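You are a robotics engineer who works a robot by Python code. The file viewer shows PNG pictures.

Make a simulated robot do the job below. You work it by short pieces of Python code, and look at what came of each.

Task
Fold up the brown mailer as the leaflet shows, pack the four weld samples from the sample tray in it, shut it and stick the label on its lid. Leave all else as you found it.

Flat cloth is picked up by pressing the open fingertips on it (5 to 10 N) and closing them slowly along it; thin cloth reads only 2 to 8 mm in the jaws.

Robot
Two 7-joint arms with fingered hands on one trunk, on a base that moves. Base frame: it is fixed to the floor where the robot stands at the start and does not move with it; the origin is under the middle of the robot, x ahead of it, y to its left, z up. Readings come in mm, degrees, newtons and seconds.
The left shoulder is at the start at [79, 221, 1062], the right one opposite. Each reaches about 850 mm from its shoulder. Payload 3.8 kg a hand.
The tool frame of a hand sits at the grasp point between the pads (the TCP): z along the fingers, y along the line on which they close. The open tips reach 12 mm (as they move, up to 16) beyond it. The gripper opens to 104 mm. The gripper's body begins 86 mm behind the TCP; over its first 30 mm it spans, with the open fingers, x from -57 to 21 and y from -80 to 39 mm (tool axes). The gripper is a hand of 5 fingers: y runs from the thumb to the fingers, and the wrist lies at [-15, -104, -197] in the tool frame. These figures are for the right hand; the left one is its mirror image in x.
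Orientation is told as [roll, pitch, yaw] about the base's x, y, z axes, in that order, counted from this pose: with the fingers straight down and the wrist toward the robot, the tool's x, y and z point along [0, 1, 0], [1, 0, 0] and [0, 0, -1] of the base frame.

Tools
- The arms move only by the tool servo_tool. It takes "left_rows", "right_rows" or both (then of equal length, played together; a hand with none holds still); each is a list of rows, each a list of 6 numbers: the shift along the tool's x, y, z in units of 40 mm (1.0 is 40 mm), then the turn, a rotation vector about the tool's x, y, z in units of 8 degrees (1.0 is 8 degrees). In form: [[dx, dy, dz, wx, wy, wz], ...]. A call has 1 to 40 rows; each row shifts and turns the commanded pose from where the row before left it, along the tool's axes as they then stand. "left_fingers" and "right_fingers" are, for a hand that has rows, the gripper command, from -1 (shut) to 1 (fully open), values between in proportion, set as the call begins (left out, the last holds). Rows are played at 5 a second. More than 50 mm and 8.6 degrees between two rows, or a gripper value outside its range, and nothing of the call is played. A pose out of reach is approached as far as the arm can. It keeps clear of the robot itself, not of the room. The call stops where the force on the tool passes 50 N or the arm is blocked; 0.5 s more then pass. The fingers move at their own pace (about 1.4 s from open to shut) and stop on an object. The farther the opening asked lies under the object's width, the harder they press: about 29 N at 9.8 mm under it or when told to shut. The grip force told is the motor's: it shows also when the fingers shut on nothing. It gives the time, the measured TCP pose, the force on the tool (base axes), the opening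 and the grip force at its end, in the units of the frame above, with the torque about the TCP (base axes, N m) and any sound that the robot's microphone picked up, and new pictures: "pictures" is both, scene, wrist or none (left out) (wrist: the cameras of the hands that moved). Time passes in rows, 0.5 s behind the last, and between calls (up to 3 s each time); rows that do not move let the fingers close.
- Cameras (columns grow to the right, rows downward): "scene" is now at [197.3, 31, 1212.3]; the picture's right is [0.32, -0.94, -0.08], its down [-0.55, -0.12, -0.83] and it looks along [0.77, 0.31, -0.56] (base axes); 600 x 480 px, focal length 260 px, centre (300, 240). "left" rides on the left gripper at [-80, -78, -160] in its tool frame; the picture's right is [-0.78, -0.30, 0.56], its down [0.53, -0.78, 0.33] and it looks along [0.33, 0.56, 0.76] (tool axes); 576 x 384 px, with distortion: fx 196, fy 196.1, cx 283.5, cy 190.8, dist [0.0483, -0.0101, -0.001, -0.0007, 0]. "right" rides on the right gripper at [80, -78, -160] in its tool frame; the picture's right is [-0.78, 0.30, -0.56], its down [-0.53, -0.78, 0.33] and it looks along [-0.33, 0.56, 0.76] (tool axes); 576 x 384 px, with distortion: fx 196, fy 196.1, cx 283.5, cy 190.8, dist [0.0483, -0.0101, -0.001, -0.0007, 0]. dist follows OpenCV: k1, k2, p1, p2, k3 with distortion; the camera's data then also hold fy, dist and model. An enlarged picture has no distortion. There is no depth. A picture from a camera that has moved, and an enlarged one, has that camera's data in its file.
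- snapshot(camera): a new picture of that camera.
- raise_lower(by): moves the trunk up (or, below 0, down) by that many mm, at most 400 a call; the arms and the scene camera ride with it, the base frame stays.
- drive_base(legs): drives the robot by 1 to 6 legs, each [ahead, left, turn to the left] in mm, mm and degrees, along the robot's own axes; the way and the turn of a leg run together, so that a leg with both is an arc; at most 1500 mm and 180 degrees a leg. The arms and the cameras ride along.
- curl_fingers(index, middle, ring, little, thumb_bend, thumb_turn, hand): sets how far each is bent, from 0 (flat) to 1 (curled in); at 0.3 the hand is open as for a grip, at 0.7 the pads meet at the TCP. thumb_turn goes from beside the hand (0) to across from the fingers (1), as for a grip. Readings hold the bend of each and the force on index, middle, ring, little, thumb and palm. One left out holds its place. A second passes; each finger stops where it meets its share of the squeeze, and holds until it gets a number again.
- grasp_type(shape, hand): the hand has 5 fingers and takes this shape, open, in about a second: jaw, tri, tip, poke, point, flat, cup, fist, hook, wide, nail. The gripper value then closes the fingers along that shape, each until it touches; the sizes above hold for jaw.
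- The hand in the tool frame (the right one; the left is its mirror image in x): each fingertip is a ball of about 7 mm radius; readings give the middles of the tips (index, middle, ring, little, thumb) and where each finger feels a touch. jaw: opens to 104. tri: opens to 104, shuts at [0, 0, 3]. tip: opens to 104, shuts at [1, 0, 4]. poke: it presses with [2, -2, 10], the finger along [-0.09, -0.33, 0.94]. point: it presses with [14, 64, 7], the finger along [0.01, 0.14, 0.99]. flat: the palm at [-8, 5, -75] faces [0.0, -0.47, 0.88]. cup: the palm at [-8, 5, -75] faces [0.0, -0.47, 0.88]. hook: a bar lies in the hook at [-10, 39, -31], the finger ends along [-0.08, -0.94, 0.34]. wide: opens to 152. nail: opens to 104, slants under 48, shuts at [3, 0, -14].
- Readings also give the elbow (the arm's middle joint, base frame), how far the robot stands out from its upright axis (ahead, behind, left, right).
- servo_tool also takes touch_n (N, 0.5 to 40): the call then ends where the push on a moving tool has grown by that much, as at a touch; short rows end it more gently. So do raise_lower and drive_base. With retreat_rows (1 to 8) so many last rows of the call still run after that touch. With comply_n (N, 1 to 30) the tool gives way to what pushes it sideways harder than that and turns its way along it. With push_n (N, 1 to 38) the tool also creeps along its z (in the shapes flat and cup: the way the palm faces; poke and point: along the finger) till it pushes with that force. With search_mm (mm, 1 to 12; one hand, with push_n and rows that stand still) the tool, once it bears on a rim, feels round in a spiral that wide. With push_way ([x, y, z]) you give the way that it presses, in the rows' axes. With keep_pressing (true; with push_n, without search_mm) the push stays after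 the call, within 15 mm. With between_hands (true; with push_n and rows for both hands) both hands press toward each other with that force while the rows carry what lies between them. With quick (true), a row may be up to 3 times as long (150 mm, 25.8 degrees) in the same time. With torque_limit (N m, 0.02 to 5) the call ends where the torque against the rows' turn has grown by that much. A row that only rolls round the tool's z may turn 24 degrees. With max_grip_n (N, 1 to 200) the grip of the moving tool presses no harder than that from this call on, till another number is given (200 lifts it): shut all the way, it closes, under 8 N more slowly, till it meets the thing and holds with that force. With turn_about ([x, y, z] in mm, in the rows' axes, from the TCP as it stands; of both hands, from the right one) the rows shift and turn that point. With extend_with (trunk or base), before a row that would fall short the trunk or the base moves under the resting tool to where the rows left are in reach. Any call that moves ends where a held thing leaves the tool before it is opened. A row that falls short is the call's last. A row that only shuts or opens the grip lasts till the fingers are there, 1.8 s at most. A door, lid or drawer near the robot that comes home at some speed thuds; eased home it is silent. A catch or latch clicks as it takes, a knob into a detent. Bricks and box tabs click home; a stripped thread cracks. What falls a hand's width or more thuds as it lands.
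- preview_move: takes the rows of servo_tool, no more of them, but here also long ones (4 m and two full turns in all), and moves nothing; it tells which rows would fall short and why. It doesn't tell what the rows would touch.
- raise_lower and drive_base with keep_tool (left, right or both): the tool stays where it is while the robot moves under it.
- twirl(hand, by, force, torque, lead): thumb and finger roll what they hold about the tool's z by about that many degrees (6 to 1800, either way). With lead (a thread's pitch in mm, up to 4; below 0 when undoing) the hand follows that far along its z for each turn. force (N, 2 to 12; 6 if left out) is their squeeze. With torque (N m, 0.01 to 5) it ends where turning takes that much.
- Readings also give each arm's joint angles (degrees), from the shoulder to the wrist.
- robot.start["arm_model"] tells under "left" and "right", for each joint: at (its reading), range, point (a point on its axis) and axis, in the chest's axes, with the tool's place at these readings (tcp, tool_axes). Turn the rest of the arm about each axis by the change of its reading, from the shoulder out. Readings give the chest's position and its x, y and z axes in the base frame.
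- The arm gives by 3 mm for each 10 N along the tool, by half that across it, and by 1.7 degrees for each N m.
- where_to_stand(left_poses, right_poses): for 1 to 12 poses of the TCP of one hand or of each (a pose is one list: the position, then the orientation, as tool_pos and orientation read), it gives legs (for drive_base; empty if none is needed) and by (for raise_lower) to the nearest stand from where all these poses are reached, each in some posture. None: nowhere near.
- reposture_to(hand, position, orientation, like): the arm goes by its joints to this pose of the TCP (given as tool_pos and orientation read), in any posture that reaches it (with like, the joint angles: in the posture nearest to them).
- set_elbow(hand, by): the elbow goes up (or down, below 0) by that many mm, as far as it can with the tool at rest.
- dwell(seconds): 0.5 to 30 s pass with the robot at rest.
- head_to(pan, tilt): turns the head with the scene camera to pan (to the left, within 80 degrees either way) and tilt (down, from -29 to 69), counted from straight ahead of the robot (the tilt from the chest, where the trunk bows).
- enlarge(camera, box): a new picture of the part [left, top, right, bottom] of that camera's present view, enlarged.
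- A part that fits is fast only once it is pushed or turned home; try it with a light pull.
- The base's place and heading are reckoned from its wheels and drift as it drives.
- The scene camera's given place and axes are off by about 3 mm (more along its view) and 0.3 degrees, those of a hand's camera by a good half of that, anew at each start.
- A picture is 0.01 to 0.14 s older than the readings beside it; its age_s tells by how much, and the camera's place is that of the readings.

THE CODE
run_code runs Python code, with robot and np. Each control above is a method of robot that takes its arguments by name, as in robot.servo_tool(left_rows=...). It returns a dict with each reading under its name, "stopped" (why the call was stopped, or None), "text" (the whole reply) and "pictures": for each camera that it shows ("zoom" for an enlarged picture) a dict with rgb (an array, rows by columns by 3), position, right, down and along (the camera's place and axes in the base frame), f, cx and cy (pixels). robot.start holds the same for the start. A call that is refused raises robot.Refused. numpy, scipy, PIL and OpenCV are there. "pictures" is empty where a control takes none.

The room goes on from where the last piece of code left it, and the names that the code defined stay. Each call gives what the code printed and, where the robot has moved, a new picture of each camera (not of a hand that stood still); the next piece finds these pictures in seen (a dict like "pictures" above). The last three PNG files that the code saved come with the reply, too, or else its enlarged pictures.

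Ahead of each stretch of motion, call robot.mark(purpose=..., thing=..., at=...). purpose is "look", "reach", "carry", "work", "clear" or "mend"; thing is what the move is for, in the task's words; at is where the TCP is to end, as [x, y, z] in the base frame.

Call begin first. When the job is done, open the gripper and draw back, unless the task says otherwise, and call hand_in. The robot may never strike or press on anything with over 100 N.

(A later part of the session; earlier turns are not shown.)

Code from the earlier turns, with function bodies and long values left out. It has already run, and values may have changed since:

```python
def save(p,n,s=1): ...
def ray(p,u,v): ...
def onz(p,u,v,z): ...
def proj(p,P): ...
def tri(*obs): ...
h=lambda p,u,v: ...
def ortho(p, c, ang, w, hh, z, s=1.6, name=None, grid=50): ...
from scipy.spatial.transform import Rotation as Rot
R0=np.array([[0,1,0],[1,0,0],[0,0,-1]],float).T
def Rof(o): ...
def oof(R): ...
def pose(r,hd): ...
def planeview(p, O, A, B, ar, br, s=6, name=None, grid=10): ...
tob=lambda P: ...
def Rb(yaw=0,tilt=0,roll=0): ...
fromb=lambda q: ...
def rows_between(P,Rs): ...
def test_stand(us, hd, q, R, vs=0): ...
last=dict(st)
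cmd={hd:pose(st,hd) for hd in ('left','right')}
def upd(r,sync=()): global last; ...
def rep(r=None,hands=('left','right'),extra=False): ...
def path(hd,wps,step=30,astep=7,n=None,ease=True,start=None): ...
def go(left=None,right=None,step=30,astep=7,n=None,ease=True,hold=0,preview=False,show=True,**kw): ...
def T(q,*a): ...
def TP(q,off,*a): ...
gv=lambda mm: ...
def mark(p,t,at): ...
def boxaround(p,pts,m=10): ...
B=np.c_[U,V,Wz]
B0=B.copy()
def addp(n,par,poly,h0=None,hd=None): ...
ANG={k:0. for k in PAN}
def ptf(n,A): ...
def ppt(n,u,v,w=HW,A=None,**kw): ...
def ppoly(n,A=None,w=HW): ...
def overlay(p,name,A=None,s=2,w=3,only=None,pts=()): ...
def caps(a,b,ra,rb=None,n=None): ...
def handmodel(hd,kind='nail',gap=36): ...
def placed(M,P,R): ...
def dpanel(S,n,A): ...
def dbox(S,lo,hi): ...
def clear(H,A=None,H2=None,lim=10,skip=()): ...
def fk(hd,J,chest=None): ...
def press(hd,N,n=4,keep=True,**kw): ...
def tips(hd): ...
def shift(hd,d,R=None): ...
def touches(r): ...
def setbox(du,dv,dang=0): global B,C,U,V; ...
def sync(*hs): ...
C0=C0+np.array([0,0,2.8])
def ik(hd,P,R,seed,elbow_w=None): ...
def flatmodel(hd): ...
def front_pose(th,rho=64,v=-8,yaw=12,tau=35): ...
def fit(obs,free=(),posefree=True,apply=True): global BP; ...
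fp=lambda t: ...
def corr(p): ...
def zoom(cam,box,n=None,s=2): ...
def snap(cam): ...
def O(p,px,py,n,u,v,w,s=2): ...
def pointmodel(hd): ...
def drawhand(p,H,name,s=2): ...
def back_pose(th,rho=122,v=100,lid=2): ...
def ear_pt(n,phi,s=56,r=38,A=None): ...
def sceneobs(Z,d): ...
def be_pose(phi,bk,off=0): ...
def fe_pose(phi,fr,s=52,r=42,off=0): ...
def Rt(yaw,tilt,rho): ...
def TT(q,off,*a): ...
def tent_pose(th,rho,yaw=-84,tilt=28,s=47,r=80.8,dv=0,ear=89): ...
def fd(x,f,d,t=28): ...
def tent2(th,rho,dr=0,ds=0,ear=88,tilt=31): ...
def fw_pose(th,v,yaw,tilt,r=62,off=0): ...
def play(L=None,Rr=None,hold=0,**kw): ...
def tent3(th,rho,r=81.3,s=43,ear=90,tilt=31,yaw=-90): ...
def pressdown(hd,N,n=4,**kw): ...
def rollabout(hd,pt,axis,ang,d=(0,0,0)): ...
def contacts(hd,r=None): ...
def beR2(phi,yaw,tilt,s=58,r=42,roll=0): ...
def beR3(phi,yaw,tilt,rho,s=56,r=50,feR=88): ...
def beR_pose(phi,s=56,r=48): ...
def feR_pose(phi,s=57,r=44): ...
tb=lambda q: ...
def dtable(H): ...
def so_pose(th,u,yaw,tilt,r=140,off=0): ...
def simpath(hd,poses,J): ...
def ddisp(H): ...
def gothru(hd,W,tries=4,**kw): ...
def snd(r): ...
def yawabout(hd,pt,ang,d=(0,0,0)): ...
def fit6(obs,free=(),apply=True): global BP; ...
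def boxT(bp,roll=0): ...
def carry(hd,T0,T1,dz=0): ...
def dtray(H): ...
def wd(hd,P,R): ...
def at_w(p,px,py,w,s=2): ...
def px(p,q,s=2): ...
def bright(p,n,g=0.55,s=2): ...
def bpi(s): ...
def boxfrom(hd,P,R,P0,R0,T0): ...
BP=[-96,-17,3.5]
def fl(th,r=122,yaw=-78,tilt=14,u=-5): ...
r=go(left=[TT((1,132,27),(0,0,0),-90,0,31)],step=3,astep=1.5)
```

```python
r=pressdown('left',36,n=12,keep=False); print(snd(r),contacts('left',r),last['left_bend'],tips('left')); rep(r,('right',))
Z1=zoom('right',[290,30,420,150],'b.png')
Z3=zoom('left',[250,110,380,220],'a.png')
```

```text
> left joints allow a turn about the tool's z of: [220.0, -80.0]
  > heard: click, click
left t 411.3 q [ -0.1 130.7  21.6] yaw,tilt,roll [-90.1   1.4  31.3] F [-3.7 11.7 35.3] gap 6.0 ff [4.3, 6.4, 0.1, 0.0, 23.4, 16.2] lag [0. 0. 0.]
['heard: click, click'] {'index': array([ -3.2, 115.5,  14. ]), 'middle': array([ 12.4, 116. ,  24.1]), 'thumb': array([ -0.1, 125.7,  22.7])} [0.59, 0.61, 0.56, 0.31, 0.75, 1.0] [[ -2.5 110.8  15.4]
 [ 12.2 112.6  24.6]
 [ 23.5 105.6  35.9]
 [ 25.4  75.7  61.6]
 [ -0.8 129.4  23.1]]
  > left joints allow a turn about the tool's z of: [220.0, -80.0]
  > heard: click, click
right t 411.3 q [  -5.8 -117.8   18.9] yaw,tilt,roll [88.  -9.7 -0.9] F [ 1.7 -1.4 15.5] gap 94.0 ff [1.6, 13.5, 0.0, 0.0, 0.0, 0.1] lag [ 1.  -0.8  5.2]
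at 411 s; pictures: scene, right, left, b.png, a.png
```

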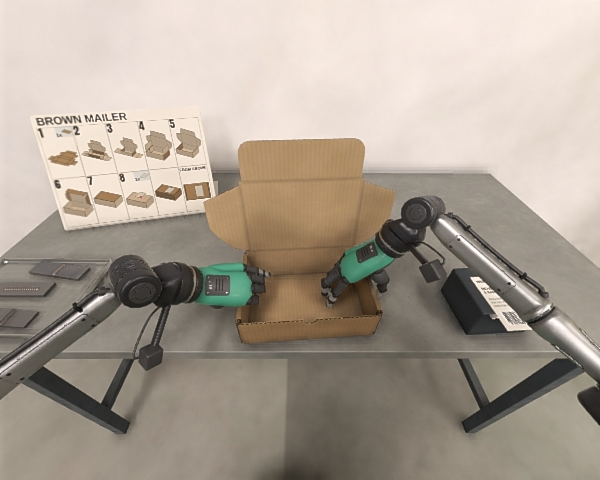

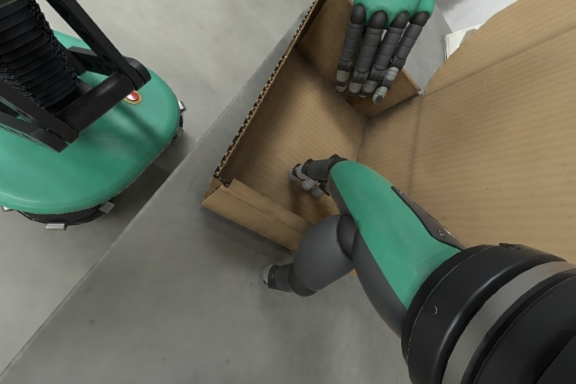

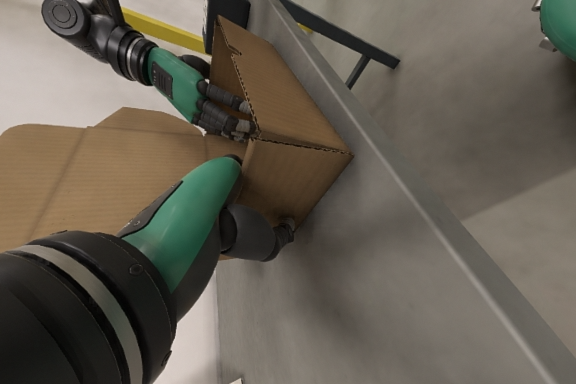

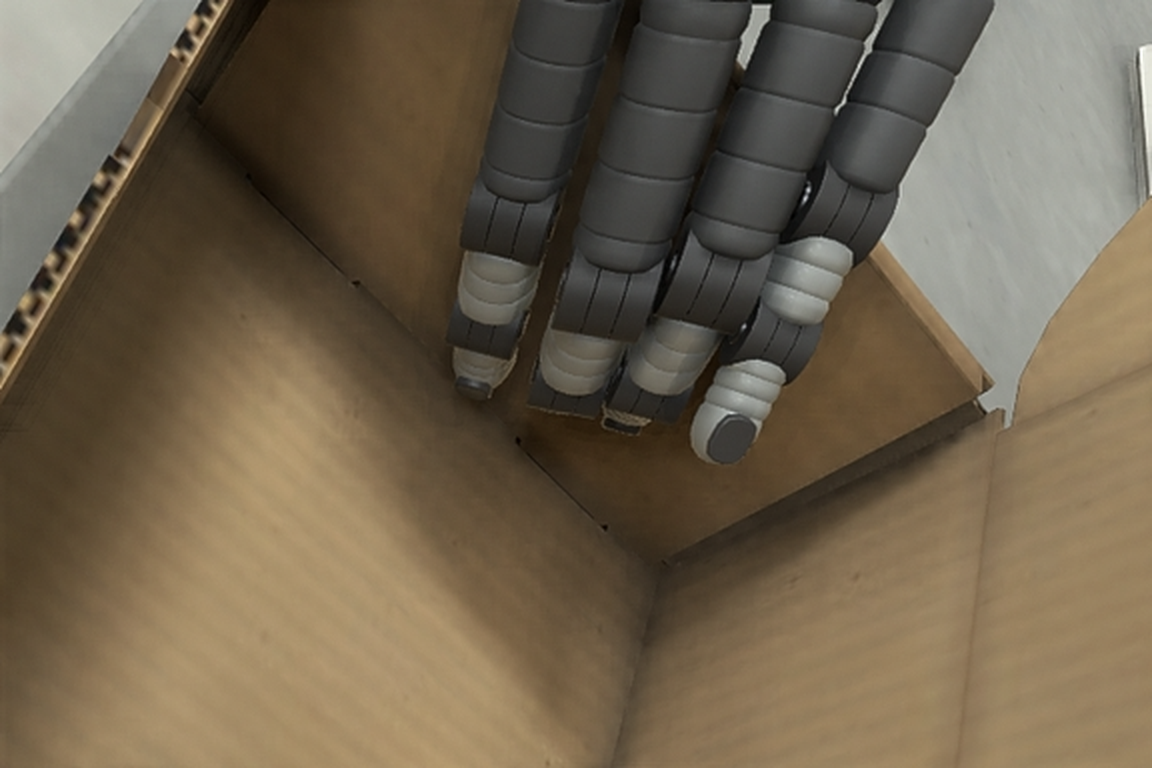

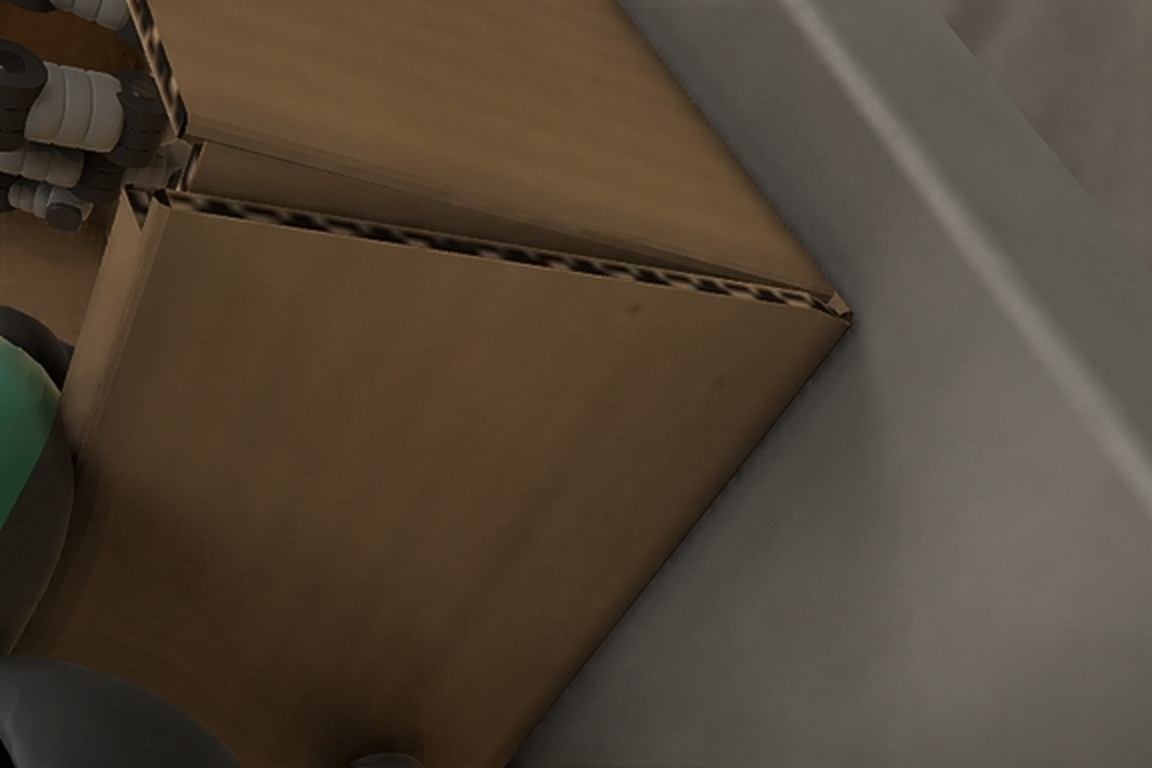

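```python
mark('clear','left side wall of the mailer',fromb((-10,125,110)))
r=upd(robot.curl_fingers(hand='left',index=0.47,middle=0.47,ring=0.45,thumb_bend=0.55)); print(contacts('left',r),snd(r),last['left_bend'])
r=go(left=[shift('left',(0,-2,22))],step=8); print(contacts('left',r),snd(r)); sync('left')
print(tips('left'))
```

```text
{} [] [0.47, 0.47, 0.45, 0.31, 0.49, 1.0]
  > left joints allow a turn about the tool's z of: [220.0, -80.0]
left t 414.5 q [  1.4 130.7  21.5] yaw,tilt,roll [-90.1   0.2  31.1] F [ 0.7 -0.4  1.1] gap 50.3 ff [0.1, 0.1, 0.0, 0.0, 0.0, 1.5] lag [-1.5 -1.9 22.1]
{} []
[[ -2.2  93.7  14.7]
 [ 14.3  94.   24.9]
 [ 24.3  91.2  34.9]
 [ 27.   74.8  60.2]
 [  2.1 158.9  19. ]]
at 415 s; pictures: scene, left
```

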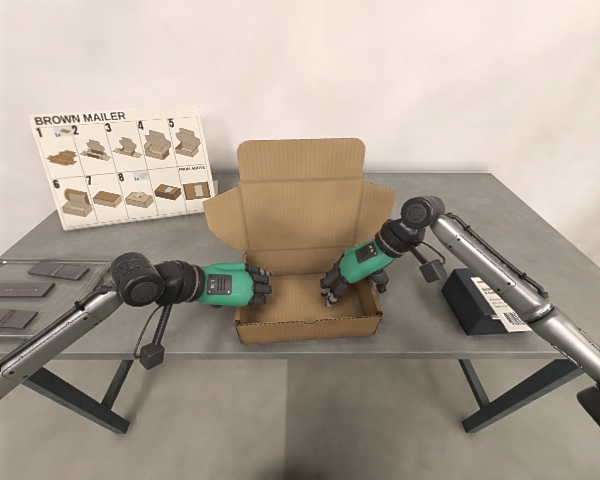

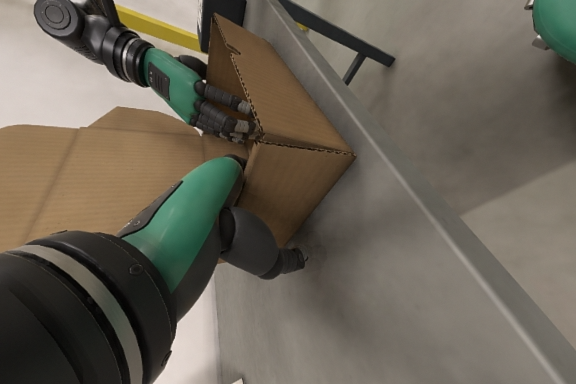

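```python
mark('look','weld samples in the sample tray',cmd['left'][0])
r=upd(robot.head_to(pan=28,tilt=33))
S=snap('scene'); save(S,'a.png',2)
tq=lambda q: C0+B0@np.array(q,float)
tt=lambda P: (np.array(P,float)-C0)@B0
print(proj(S,np.array([tq((-190,450,0)),tq((30,450,0)),tq((30,740,0)),tq((-190,740,0))])))
```

```text
[[206.2 285.4]
 [258.1 231.5]
 [187.5 210.9]
 [130.  252.5]]
at 416 s; pictures: scene, a.png
```

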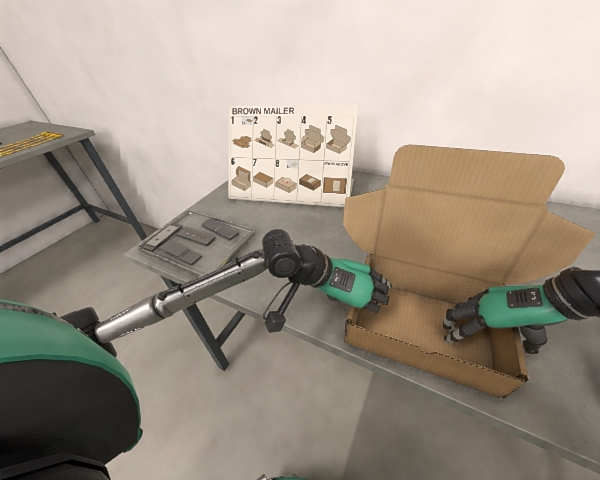

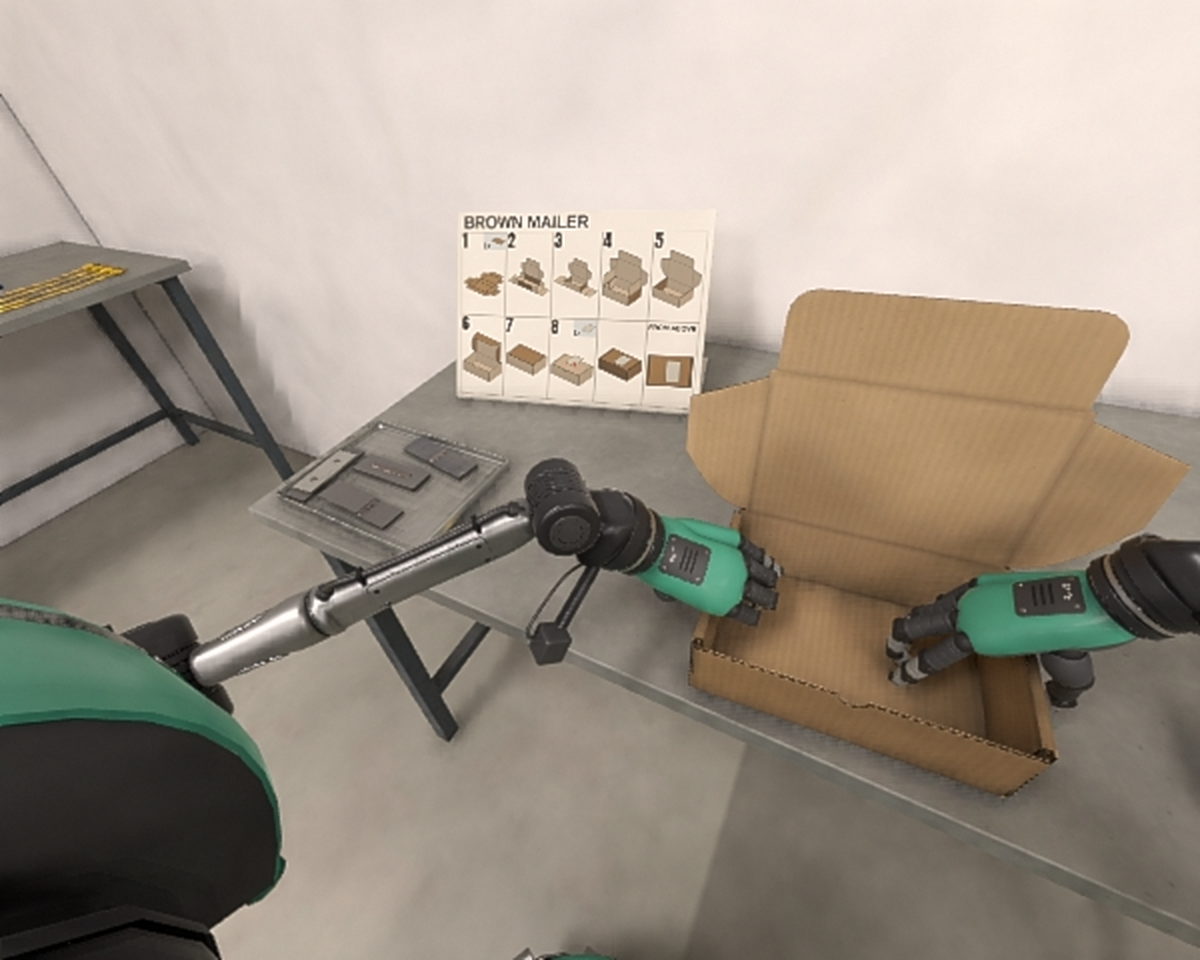

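```python
ZT=zoom('scene',[135,200,260,285],'a.png')
ZL=zoom('scene',[225,150,360,210],'b.png')
```

```text
at 416 s; pictures: a.png, b.png
```

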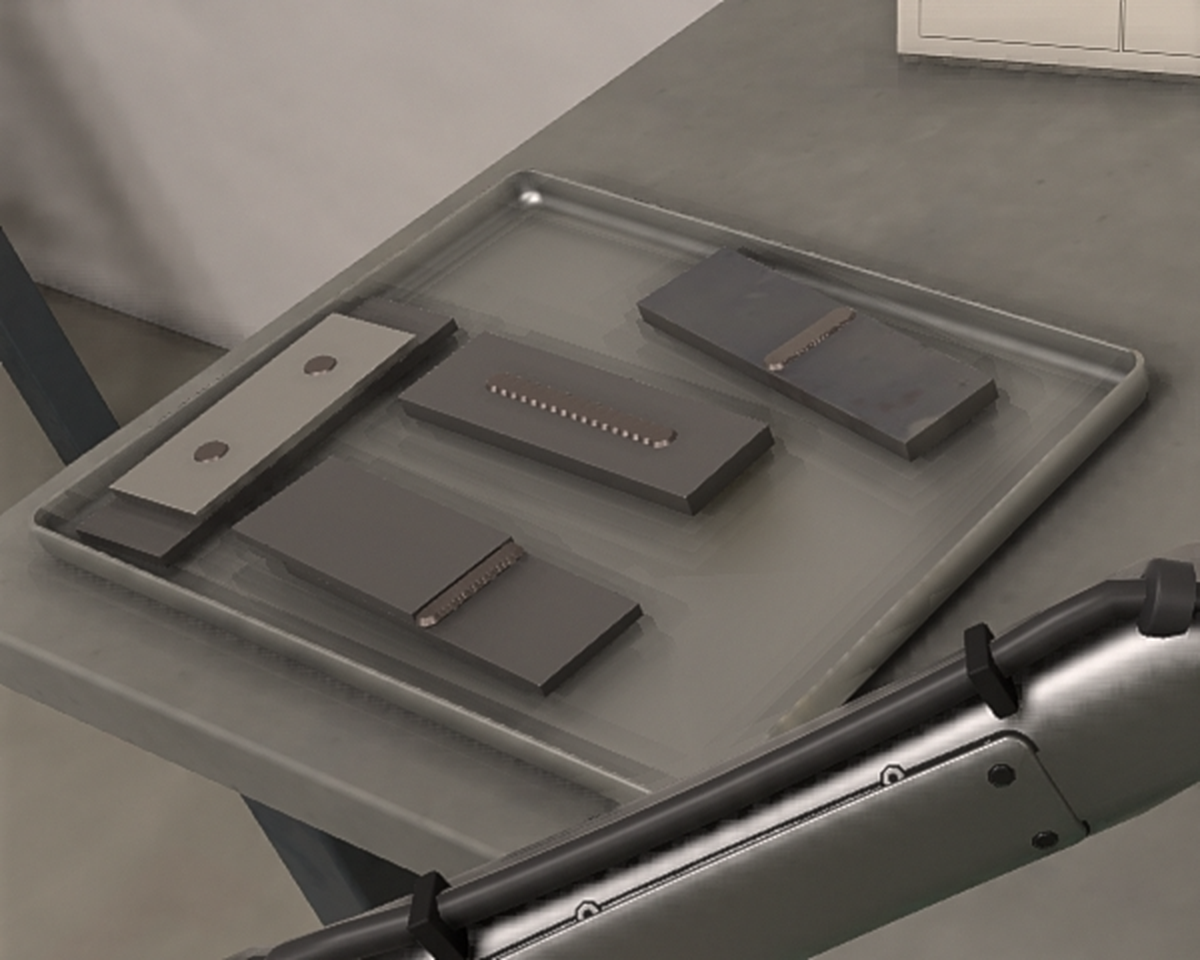

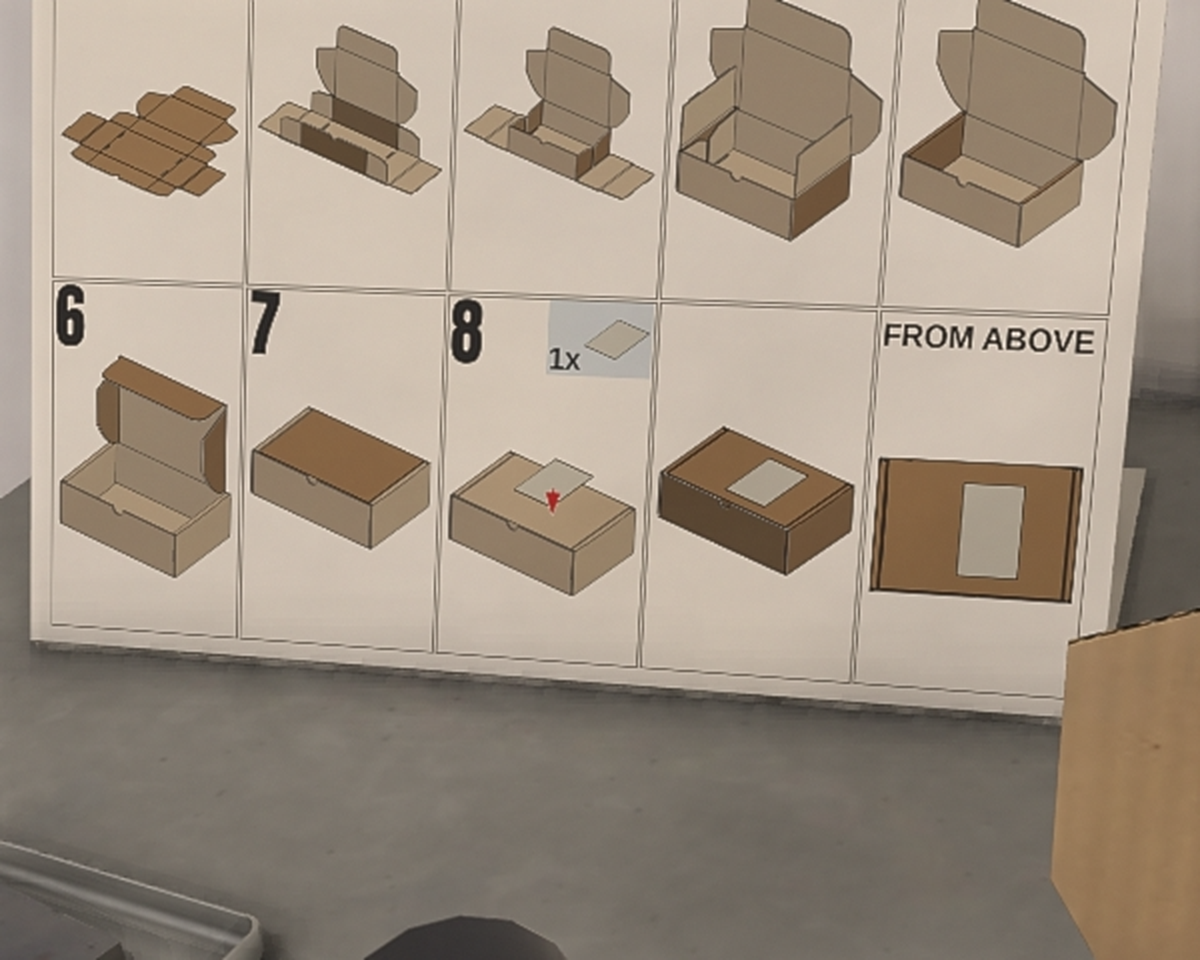

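```python
def tw(p,px_,py_,w,s=2):
    o,d=ray(p,px_/s-.5+.5/s,py_/s-.5+.5/s); t=(C0[2]+w-o[2])/d[2]; return tt(o+t*d)
def thick(p,top,bot,w0):
    b=tw(p,*bot,w0); ws=np.arange(w0,w0+30,0.1); d=[np.linalg.norm((tw(p,*top,w)-b)[:2]) for w in ws]; return round(ws[int(np.argmin(d))]-w0,1)
w0=2
print('A',thick(ZT,(906,444),(909,460),w0),'B',thick(ZT,(687,497),(692,514),w0),'C',thick(ZT,(540,685),(544,697),w0),'D',thick(ZT,(162,558),(165,569),w0))
def rect(name,pts,w):
    P=np.array([tw(ZT,*p,w) for p in pts])[:,:2]; c=P.mean(0)
    e1=(P[1]-P[0]+P[2]-P[3])/2; e2=(P[3]-P[0]+P[2]-P[1])/2
    print(name,'centre',c.round(1),'e1',np.linalg.norm(e1).round(1),np.degrees(np.arctan2(e1[1],e1[0])).round(1),'e2',np.linalg.norm(e2).round(1),np.degrees(np.arctan2(e2[1],e2[0])).round(1),P.round(0).tolist())
rect('A',[(726,248),(638,305),(906,444),(994,379)],9)
rect('B',[(477,333),(398,400),(687,497),(770,425)],9.5)
rect('Cup',[(331,456),(232,528),(412,613),(511,538)],12)
print('Clow',tw(ZT,540,685,7),tw(ZT,638,603,7),tw(ZT,275,562,7))
rect('Dlow',[(76,531),(162,558),(455,319),(379,296)],7)
rect('Dup',[(108,490),(193,513),(416,335),(336,313)],12)
for w in (12,16,20): print('rim',w,[tw(ZT,*p,w).round(0) for p in ((30,520),(525,170),(1147,352),(650,800))])
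print('floor',[tw(ZT,*p,2).round(0) for p in ((530,212),(1115,392))], 'table edge',tw(ZT,0,510,0),tw(ZT,720,0,0),tw(ZT,0,632,0),tw(ZT,500,850,0))
I=ortho(ZT,tq((-85,585,0)),11.3,340,280,C0[2]+8,s=3.2,name='a.png',grid=20)
```

```text
A 6.0 B 6.4 C 4.4 D 3.9
A centre [ -9.6 561.4] e1 35.5 170.9 e2 128.9 -99.4 [[18.0, 622.0], [-17.0, 628.0], [-38.0, 501.0], [-3.0, 495.0]]
B centre [-65.3 605.2] e1 35.0 -178.6 e2 120.0 -89.3 [[-49.0, 666.0], [-83.0, 664.0], [-82.0, 546.0], [-47.0, 545.0]]
Cup centre [-132.7  620. ] e1 34.8 176.1 e2 79.9 -93.3 [[-113.0, 659.0], [-148.0, 661.0], [-152.0, 582.0], [-118.0, 579.0]]
Clow [-155.3  531.7    7. ] [-120.2  529.5    7. ] [-150.2  642.8    7. ]
Dlow centre [-104.   696.9] e1 34.9 -87.4 e2 119.7 2.7 [[-165.0, 712.0], [-163.0, 676.0], [-44.0, 683.0], [-45.0, 717.0]]
Dup centre [-104.8  696.5] e1 34.4 -85.8 e2 89.8 2.6 [[-151.0, 711.0], [-148.0, 678.0], [-59.0, 681.0], [-61.0, 716.0]]
rim 12 [array([-170.,  722.,   12.]), array([ 24., 718.,  12.]), array([ 23., 456.,  12.]), array([-177.,  469.,   12.])]
rim 16 [array([-172.,  716.,   16.]), array([ 20., 712.,  16.]), array([ 20., 452.,  16.]), array([-179.,  465.,   16.])]
rim 20 [array([-175.,  710.,   20.]), array([ 17., 707.,  20.]), array([ 16., 448.,  20.]), array([-181.,  461.,   20.])]
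floor [array([ 15., 712.,   2.]), array([ 13., 463.,   2.])] table edge [-164.2  753.4    0. ] [153.1 751.2   0. ] [-200.   704.5    0. ] [-199.5  504.6    0. ]
at 416 s; pictures: a.png
```

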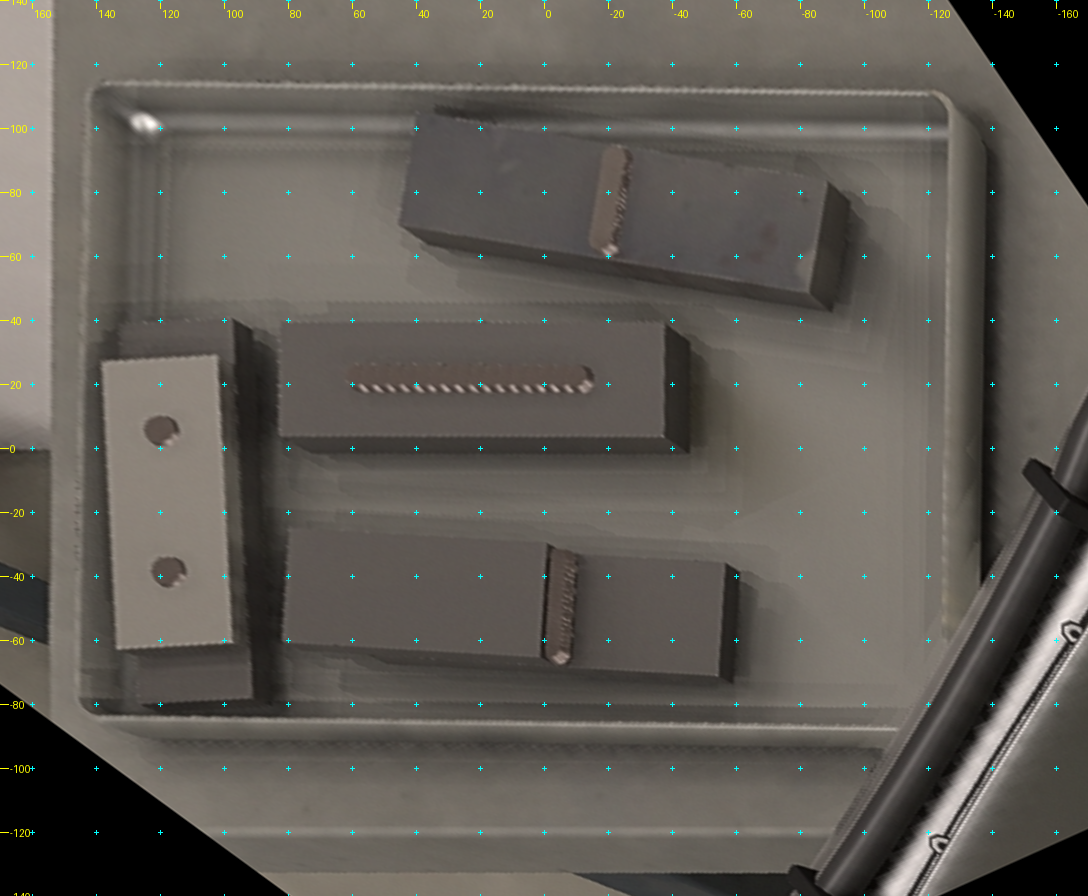

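```python
ANG.update(soL=90,srL=90,siL=90,feL=90,beL=90)
BPs=list(BP); sync('left','right'); rep()
def TB(q,*a):
    R=B0@B.T@Rb(*a); return (tq(q),R)
def tipsT(hd): p,R=pose(last,hd); return tt(p+np.array(last[hd+'_fingertips'])@R.T)
WL=[TT((0,123,60),(0,0,0),-90,0,27),TT((-3,125,112),(0,0,0),-88,0,15),TB((-95,260,135),-62,0,3),TB((-80,470,115),-22,0,0),TB((-66,605,75),0.7,0,0)]
WR=[T((-6,-118,50),88,-8,0),T((-8,-118,115),85,-4,0),T((-10,-110,220),55,2,0),T((25,-85,305),25,5,0),T((62,-75,330),12,5,0)]
N=26
PL_,RL_=path('left',WL,n=N); PR_,RR_=path('right',WR,n=N)
for i in range(N+1):
    HL=placed(handmodel('left','jaw',50),PL_[i],RL_[i]); HR=placed(handmodel('right','jaw',95),PR_[i],RR_[i])
    a=[c for c in clear(HL,H2=HR,lim=6) if c[2]!='dispenser'][:2]; b=[c for c in clear(HR,lim=8) if c[2]!='dispenser'][:2]
    if a or b: print(i,a,b)
print([wd('left',*w) for w in WL],[wd('right',*w) for w in WR])
go(left=WL,right=WR,n=N,preview=True)
print(ik('left',*WL[-1],np.array(last['left_joint angles'])),ik('right',*WR[-1],np.array(last['right_joint angles'])))
```

```text
left t 415.9 q [  1.2 130.5  21.1] yaw,tilt,roll [-90.1   0.2  30.8] F [ 0.3 -0.3  1.9] gap 50.3 ff [0.1, 0.1, 0.1, 0.0, 0.1, 1.8] lag [0. 0. 0.]
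right t 415.9 q [  -5.1 -117.9   17.8] yaw,tilt,roll [88.5 -9.3 -0.7] F [-0.3 -0.1 19. ] gap 93.2 ff [8.2, 9.6, 0.5, 0.1, 0.0, 0.1] lag [0. 0. 0.]
0 [(-4, 'palm', 'siL'), (-4, 'palm', 'srL')] [(-5, 'others', 'base'), (-4, 'index', 'base')]
1 [] [(4, 'others', 'base'), (5, 'index', 'base')]
[347, 370, 401, 462, 533] [447, 435, 383, 394, 431]
26 rows: every row is in reach
left fingertips at the last pose, as now bent (base frame): [[537.0, 930.0, 875.0], [533.0, 948.0, 875.0], [533.0, 963.0, 879.0], [545.0, 982.0, 898.0], [472.0, 923.0, 875.0]]
right fingertips at the last pose, as now bent (base frame): [[730.0, 307.0, 1122.0], [735.0, 290.0, 1125.0], [744.0, 274.0, 1124.0], [745.0, 259.0, 1144.0], [640.0, 247.0, 1113.0]]
(array([ 19.3,  64.6,  11.1,  73.5,  71.4, -67.3, -20.4]), np.float64(0.0001855043440937389), array([-346.5,  517.5,  217.6])) (array([  78.3,   17.9,  -29.8,  103.6,   40.7, -111.4,   29.1]), np.float64(0.001624920293798573), array([-166.5, -277.6,  254.4]))
at 416 s; pictures: scene
```

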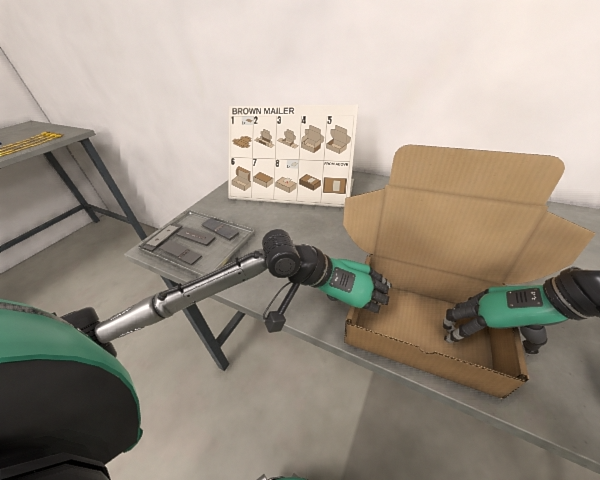

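```python
WR[-2]=T((20,-88,300),25,12,0); WR[-1]=T((48,-78,328),14,15,0)
mark('reach','weld sample (middle one)',WL[-1][0])
r=go(left=WL,right=WR,n=26); sync('right')
r=upd(robot.grasp_type(shape='tri',hand='left')); rep(r,extra=True)
ZT=zoom('scene',[135,200,260,285],'a.png')
HC=snap('left'); save(HC,'b.png',2)
```

```text
> left joints allow a turn about the tool's z of: [50.0, -140.0]
  > right joints allow a turn about the tool's z of: [150.0, -190.0]
left t 422.3 q [ 60.2 616.8  78.6] yaw,tilt,roll [-2.2  0.2  0.3] F [-1.1 -1.3  0.9] gap 50.3 ff [0.0, 0.1, 0.0, 0.1, 0.0, 0.1] lag [-0.7  0.7 -3.6]
right t 422.3 q [ 51.7 -68.1 316.3] yaw,tilt,roll [14.5 13.4 -2.2] F [-0.1  0.5  0. ] gap 88.3 ff [0.1, 0.0, 0.0, 0.0, 0.1, 0.0] lag [-3.7 -9.9 11.7]
left t 423.2 q [ 60.3 616.9  78.7] yaw,tilt,roll [-2.2  0.2  0.3] F [-0.4  0.3 -1.4] gap 96.6 ff [0.0, 0.0, 0.0, 0.0, 0.0, 0.1] lag [-0.8  0.6 -3.7]
   tips [[-9.7, 57.3, 3.0], [9.0, 57.6, 3.8], [26.3, -6.5, -51.8], [37.5, -9.6, -56.0], [-0.2, -59.2, 2.6]] bend [0.32, 0.3, 0.93, 0.92, 0.33, 0.98] 
   J [17.4, 66.2, 11.5, 75.0, 72.8, -66.4, -19.1] elbow [-349.5  521.9  222.6]
right t 423.2 q [ 51.7 -68.1 316.3] yaw,tilt,roll [14.5 13.4 -2.2] F [-0.7  0.9  0.2] gap 88.3 ff [0.0, 0.1, 0.0, 0.0, 0.1, 0.1] lag [0. 0. 0.]
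   tips [[7.3, 62.9, 1.0], [-11.6, 65.3, -1.9], [-27.9, 66.6, -3.1], [-43.9, 61.2, -21.9], [-7.8, -39.6, 2.1]] bend [0.27, 0.27, 0.25, 0.25, 0.55, 1.0] 
   J [76.2, 27.7, -36.1, 115.0, 43.1, -101.5, 35.0] elbow [-184.2 -317.2  246.4]
at 424 s; pictures: scene, right, left, a.png, b.png
```

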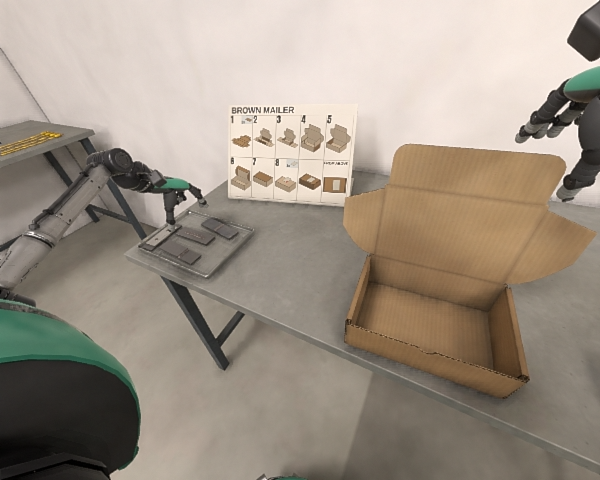

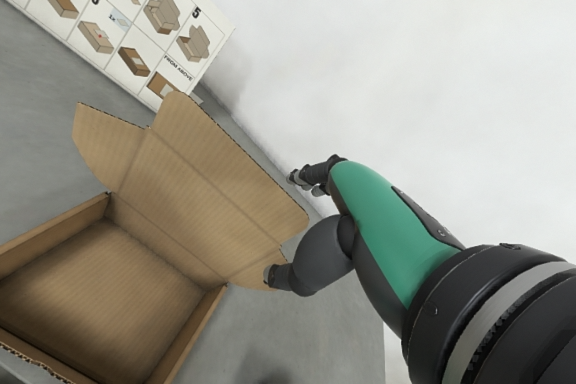

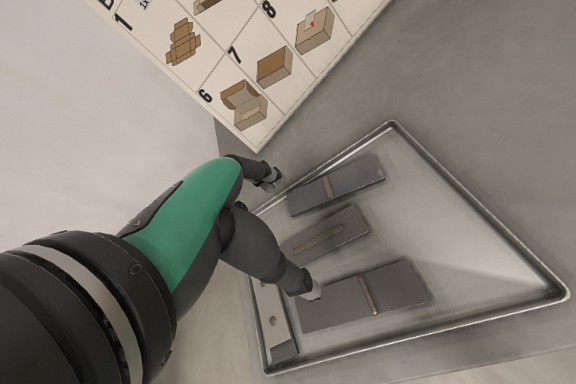

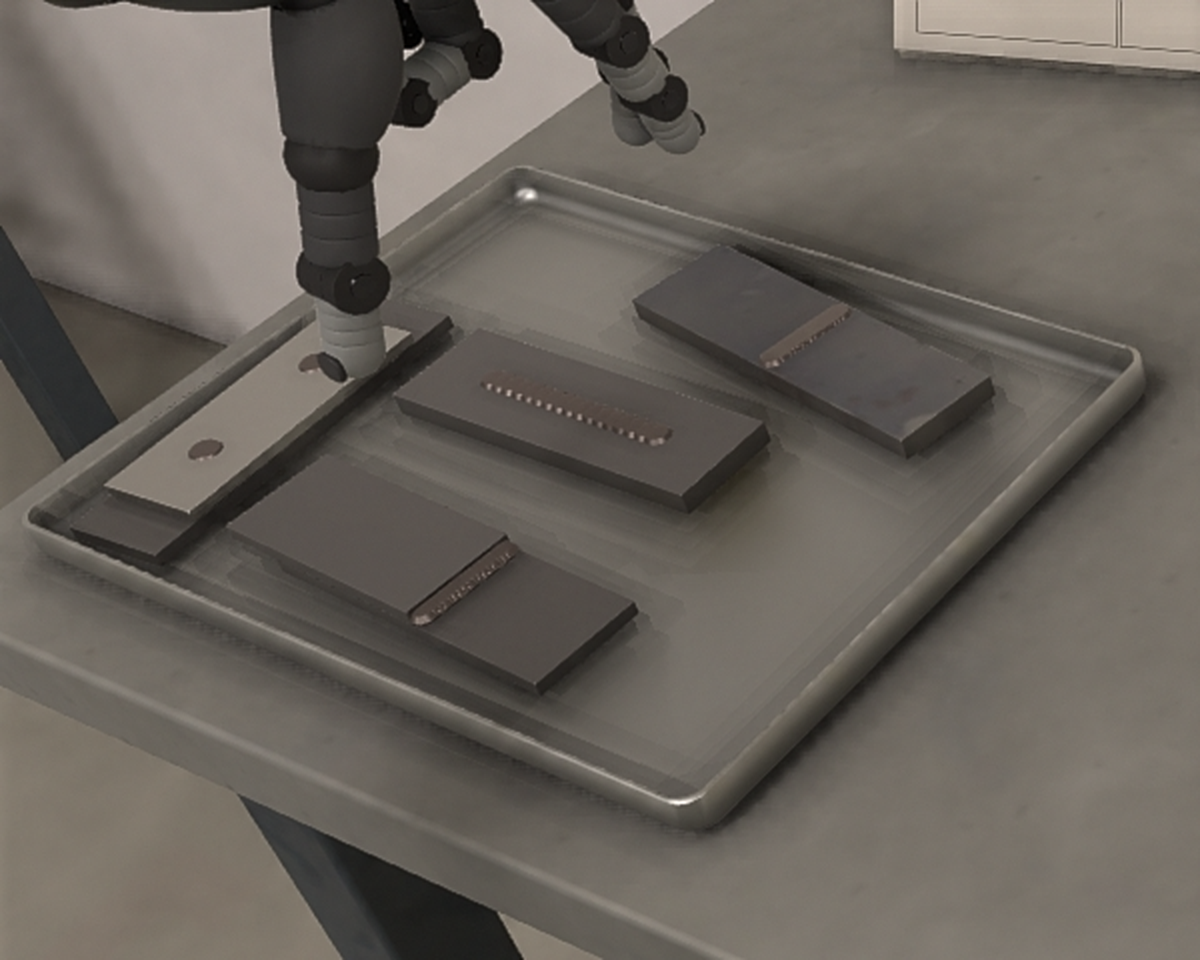

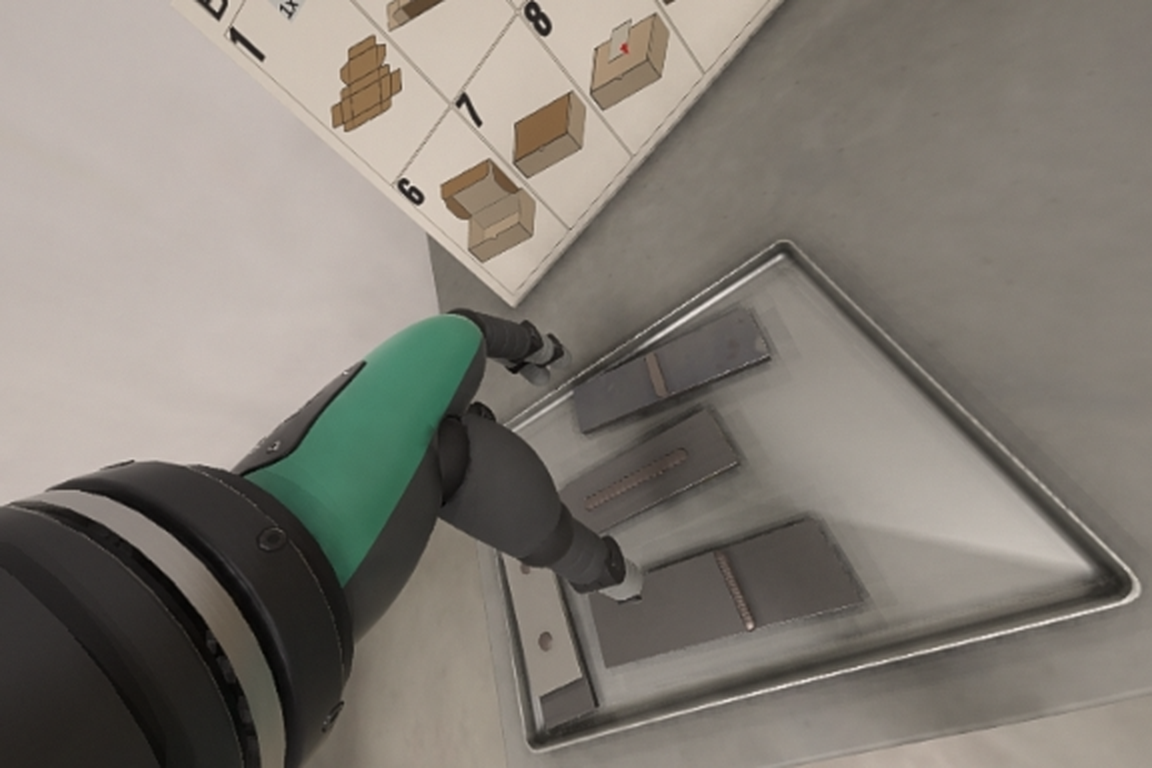

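```python
H1=zoom('left',[260,130,420,270],'a.png')
H2=zoom('left',[235,250,445,384],'b.png')
print(tt(H1['position']))
```

```text
[-142.   520.9  237.5]
at 427 s; pictures: a.png, b.png
```

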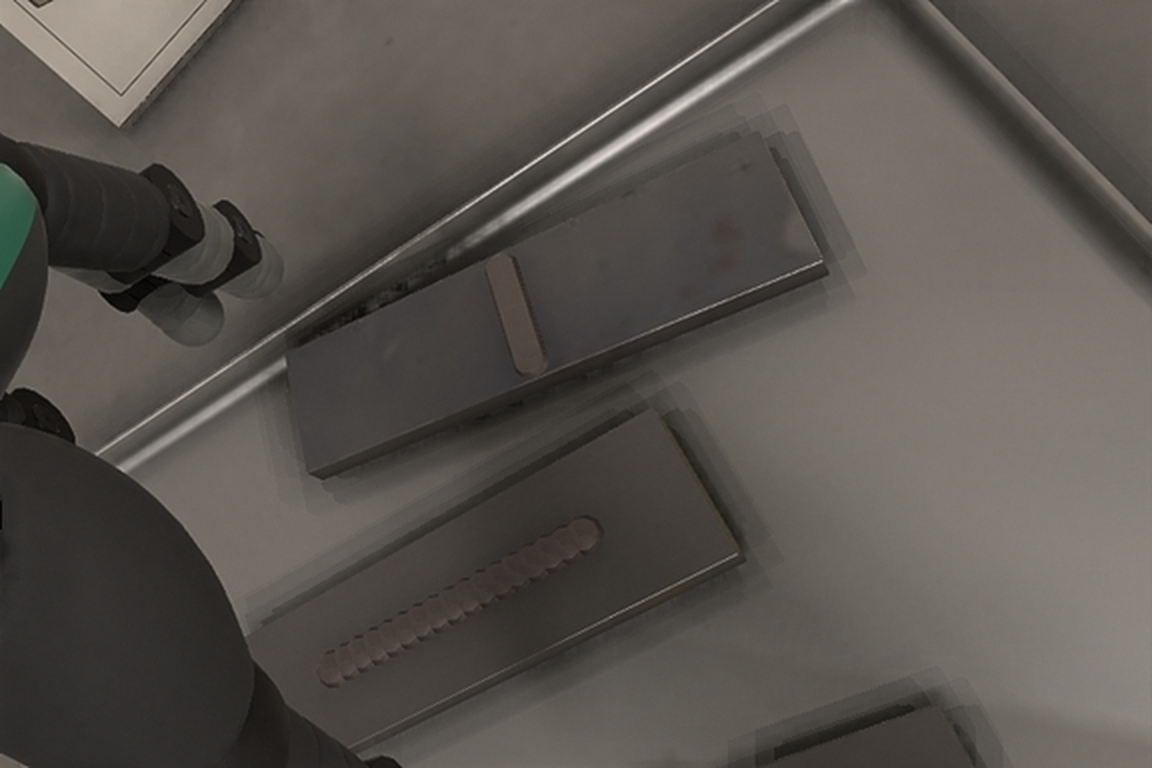

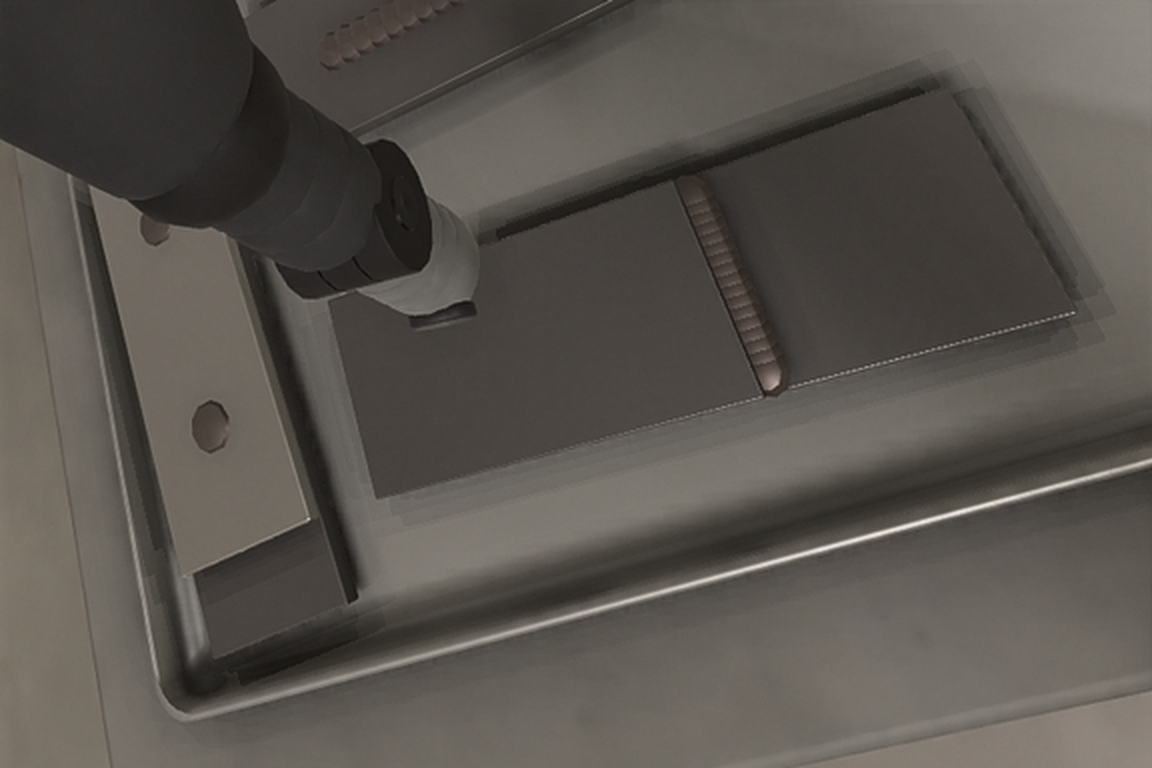

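```python
def t2(a,b):
    X,e=tri((a[0],a[1]/2-.25,a[2]/2-.25),(b[0],b[1]/2-.25,b[2]/2-.25)); return tt(X).round(1),e
for n,a,b in (('A near right',(ZT,902,441),(H1,822,261)),('A far right',(ZT,991,376),(H1,765,139)),('A near left',(ZT,634,301),(H1,309,472)),('A far left',(ZT,722,245),(H1,286,352)),
  ('B near right',(ZT,683,494),(H1,739,553)),('B far right',(ZT,766,422),(H1,652,407)),
  ('C near right',(ZT,536,682),(H2,1075,313)),('C far right',(ZT,634,600),(H2,945,90)),('C up near left',(ZT,228,524),(H2,377,498)),('C up near right',(ZT,408,610),(H2,763,397)),
  ('D up near right',(ZT,189,511),(H2,310,521)),('D up near left',(ZT,104,487),(H2,185,576)),('D low near right',(ZT,158,556),(H2,346,601)),('D low near left',(ZT,72,529),(H2,213,657)),
  ('rim near left',(ZT,24,516),(H2,168,708)),('rim far right',(ZT,1137,346),(HC,785,241)),('rim near right',(ZT,690,802),(HC,1138,590))): print(n,*t2(a,b))
for w in (8,):
    print('A',[tw(H1,*p,w).round(1) for p in ((822,261),(765,139),(286,352),(309,472))])
    print('B',[tw(H1,*p,w).round(1) for p in ((739,553),(652,407),(247,637),(360,748))])
print('C',[tw(H2,*p,w).round(1) for p,w in (((1075,313),6),((945,90),6),((377,498),10),((763,397),10),((676,181),10))])
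print('D',[tw(H2,*p,w).round(1) for p,w in (((310,521),10),((185,576),10),((346,601),6),((213,657),6),((92,192),10),((230,240),10))])
for w in (14,): print('rims',[tw(H2,*p,w).round(1) for p in ((300,692),(800,560),(1150,460),(155,660),(75,200))],[tw(H1,*p,w).round(1) for p in ((100,452),(500,186),(775,2))])
```

```text
A near right [-37.5 501.4   8.3] [0.6, 0.6]
A far right [ -3.9 495.3   8. ] [1.8, 1.8]
A near left [-17.2 627.9   9.1] [0.9, 0.9]
A far left [ 18.4 622.9   8.2] [0.6, 0.6]
B near right [-83.1 545.2  10.1] [0.8, 0.8]
B far right [-47.3 545.6   8.8] [0.8, 0.8]
C near right [-155.5  531.5    7.7] [0.5, 0.5]
C far right [-120.5  529.8    7.2] [0.8, 0.8]
C up near left [-148.9  657.6   14.8] [0.3, 0.3]
C up near right [-152.8  580.3   13.5] [0.5, 0.5]
D up near right [-149.   674.6   14. ] [0.2, 0.2]
D up near left [-151.2  709.5   13.1] [0.3, 0.3]
D low near right [-163.   674.9    8.2] [0.3, 0.3]
D low near left [-165.4  709.9    8.2] [0.3, 0.3]
rim near left [-170.7  719.1   14.5] [0.3, 0.3]
rim far right [ 20.9 457.3  12.5] [1.8, 1.8]
rim near right [-172.6  458.8   10.8] [0.5, 0.5]
A [array([-38.1, 501.6,   8. ]), array([ -5.9, 495.8,   8. ]), array([ 17.9, 623. ,   8. ]), array([-17.6, 628.6,   8. ])]
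B [array([-83.3, 545.7,   8. ]), array([-47.8, 546. ,   8. ]), array([-48.5, 660.3,   8. ]), array([-84.9, 639.8,   8. ])]
C [array([-156.1,  531.9,    6. ]), array([-121. ,  530.2,    6. ]), array([-149.3,  660.8,   10. ]), array([-153.5,  581.6,   10. ]), array([-118.4,  579. ,   10. ])]
D [array([-149.2,  677.5,   10. ]), array([-151.2,  711.8,   10. ]), array([-163.5,  676.7,    6. ]), array([-165.8,  712.1,    6. ]), array([-69.8, 717.2,  10. ]), array([-94.3, 679.7,  10. ])]
rims [array([-173.7,  686.6,   14. ]), array([-174.5,  586.4,   14. ]), array([-174.1,  533.6,   14. ]), array([-162.7,  720.4,   14. ]), array([-70.8, 719.7,  14. ])] [array([ 20.8, 687.3,  14. ]), array([ 19.7, 550.1,  14. ]), array([ 19.3, 477.5,  14. ])]
at 427 s; pictures: none, as the robot has not moved
```

```python
def repT(hd='left'):
    p,R=pose(last,hd); e=Rot.from_matrix(B0.T@R@R0.T).as_euler('xyz',degrees=True)
    print(hd,'t',last['t'],'qT',tt(p).round(1),'ytr',np.array([e[2],-e[1],e[0]]).round(1),'F',(np.array(last[hd+'_ft_force'])@B0).round(1),'gap',last[hd+'_finger_gap'],'ff',last[hd+'_finger forces'],'lag',((cmd[hd][0]-p)@B0).round(1),last.get('stopped'))
    print('  tips',tipsT(hd)[[0,1,4]].round(1).tolist(),'cont',{k:tt(fromb(v)).round(1).tolist() for k,v in contacts(hd).items()},snd(last))
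r=go(left=[TB((-65.5,605.5,26),0.7,0,0)],step=9,left_fingers=-0.06,show=False,hold=1); repT(); print(last['left_fingertips'])
H1=zoom('left',[240,150,420,330],'a.png')
```

```text
left t 431.0 qT [-64.6 604.1  29.8] ytr [0.7 0.2 0.3] F [ 0.2  0.2 -0.1] gap 47.9 ff [0.1, 0.0, 0.0, 0.0, 0.0, 0.0] lag [-0.9  1.4 -3.8] None
  tips [[-33.4, 595.6, 25.3], [-33.5, 614.0, 27.3], [-96.6, 603.9, 26.7]] cont {} []
[[-8.9, 31.1, 4.6], [9.5, 31.2, 2.7], [24.2, -7.2, -55.9], [35.8, -8.4, -62.5], [0.1, -32.0, 3.0]]
at 431 s; pictures: scene, left, a.png
```

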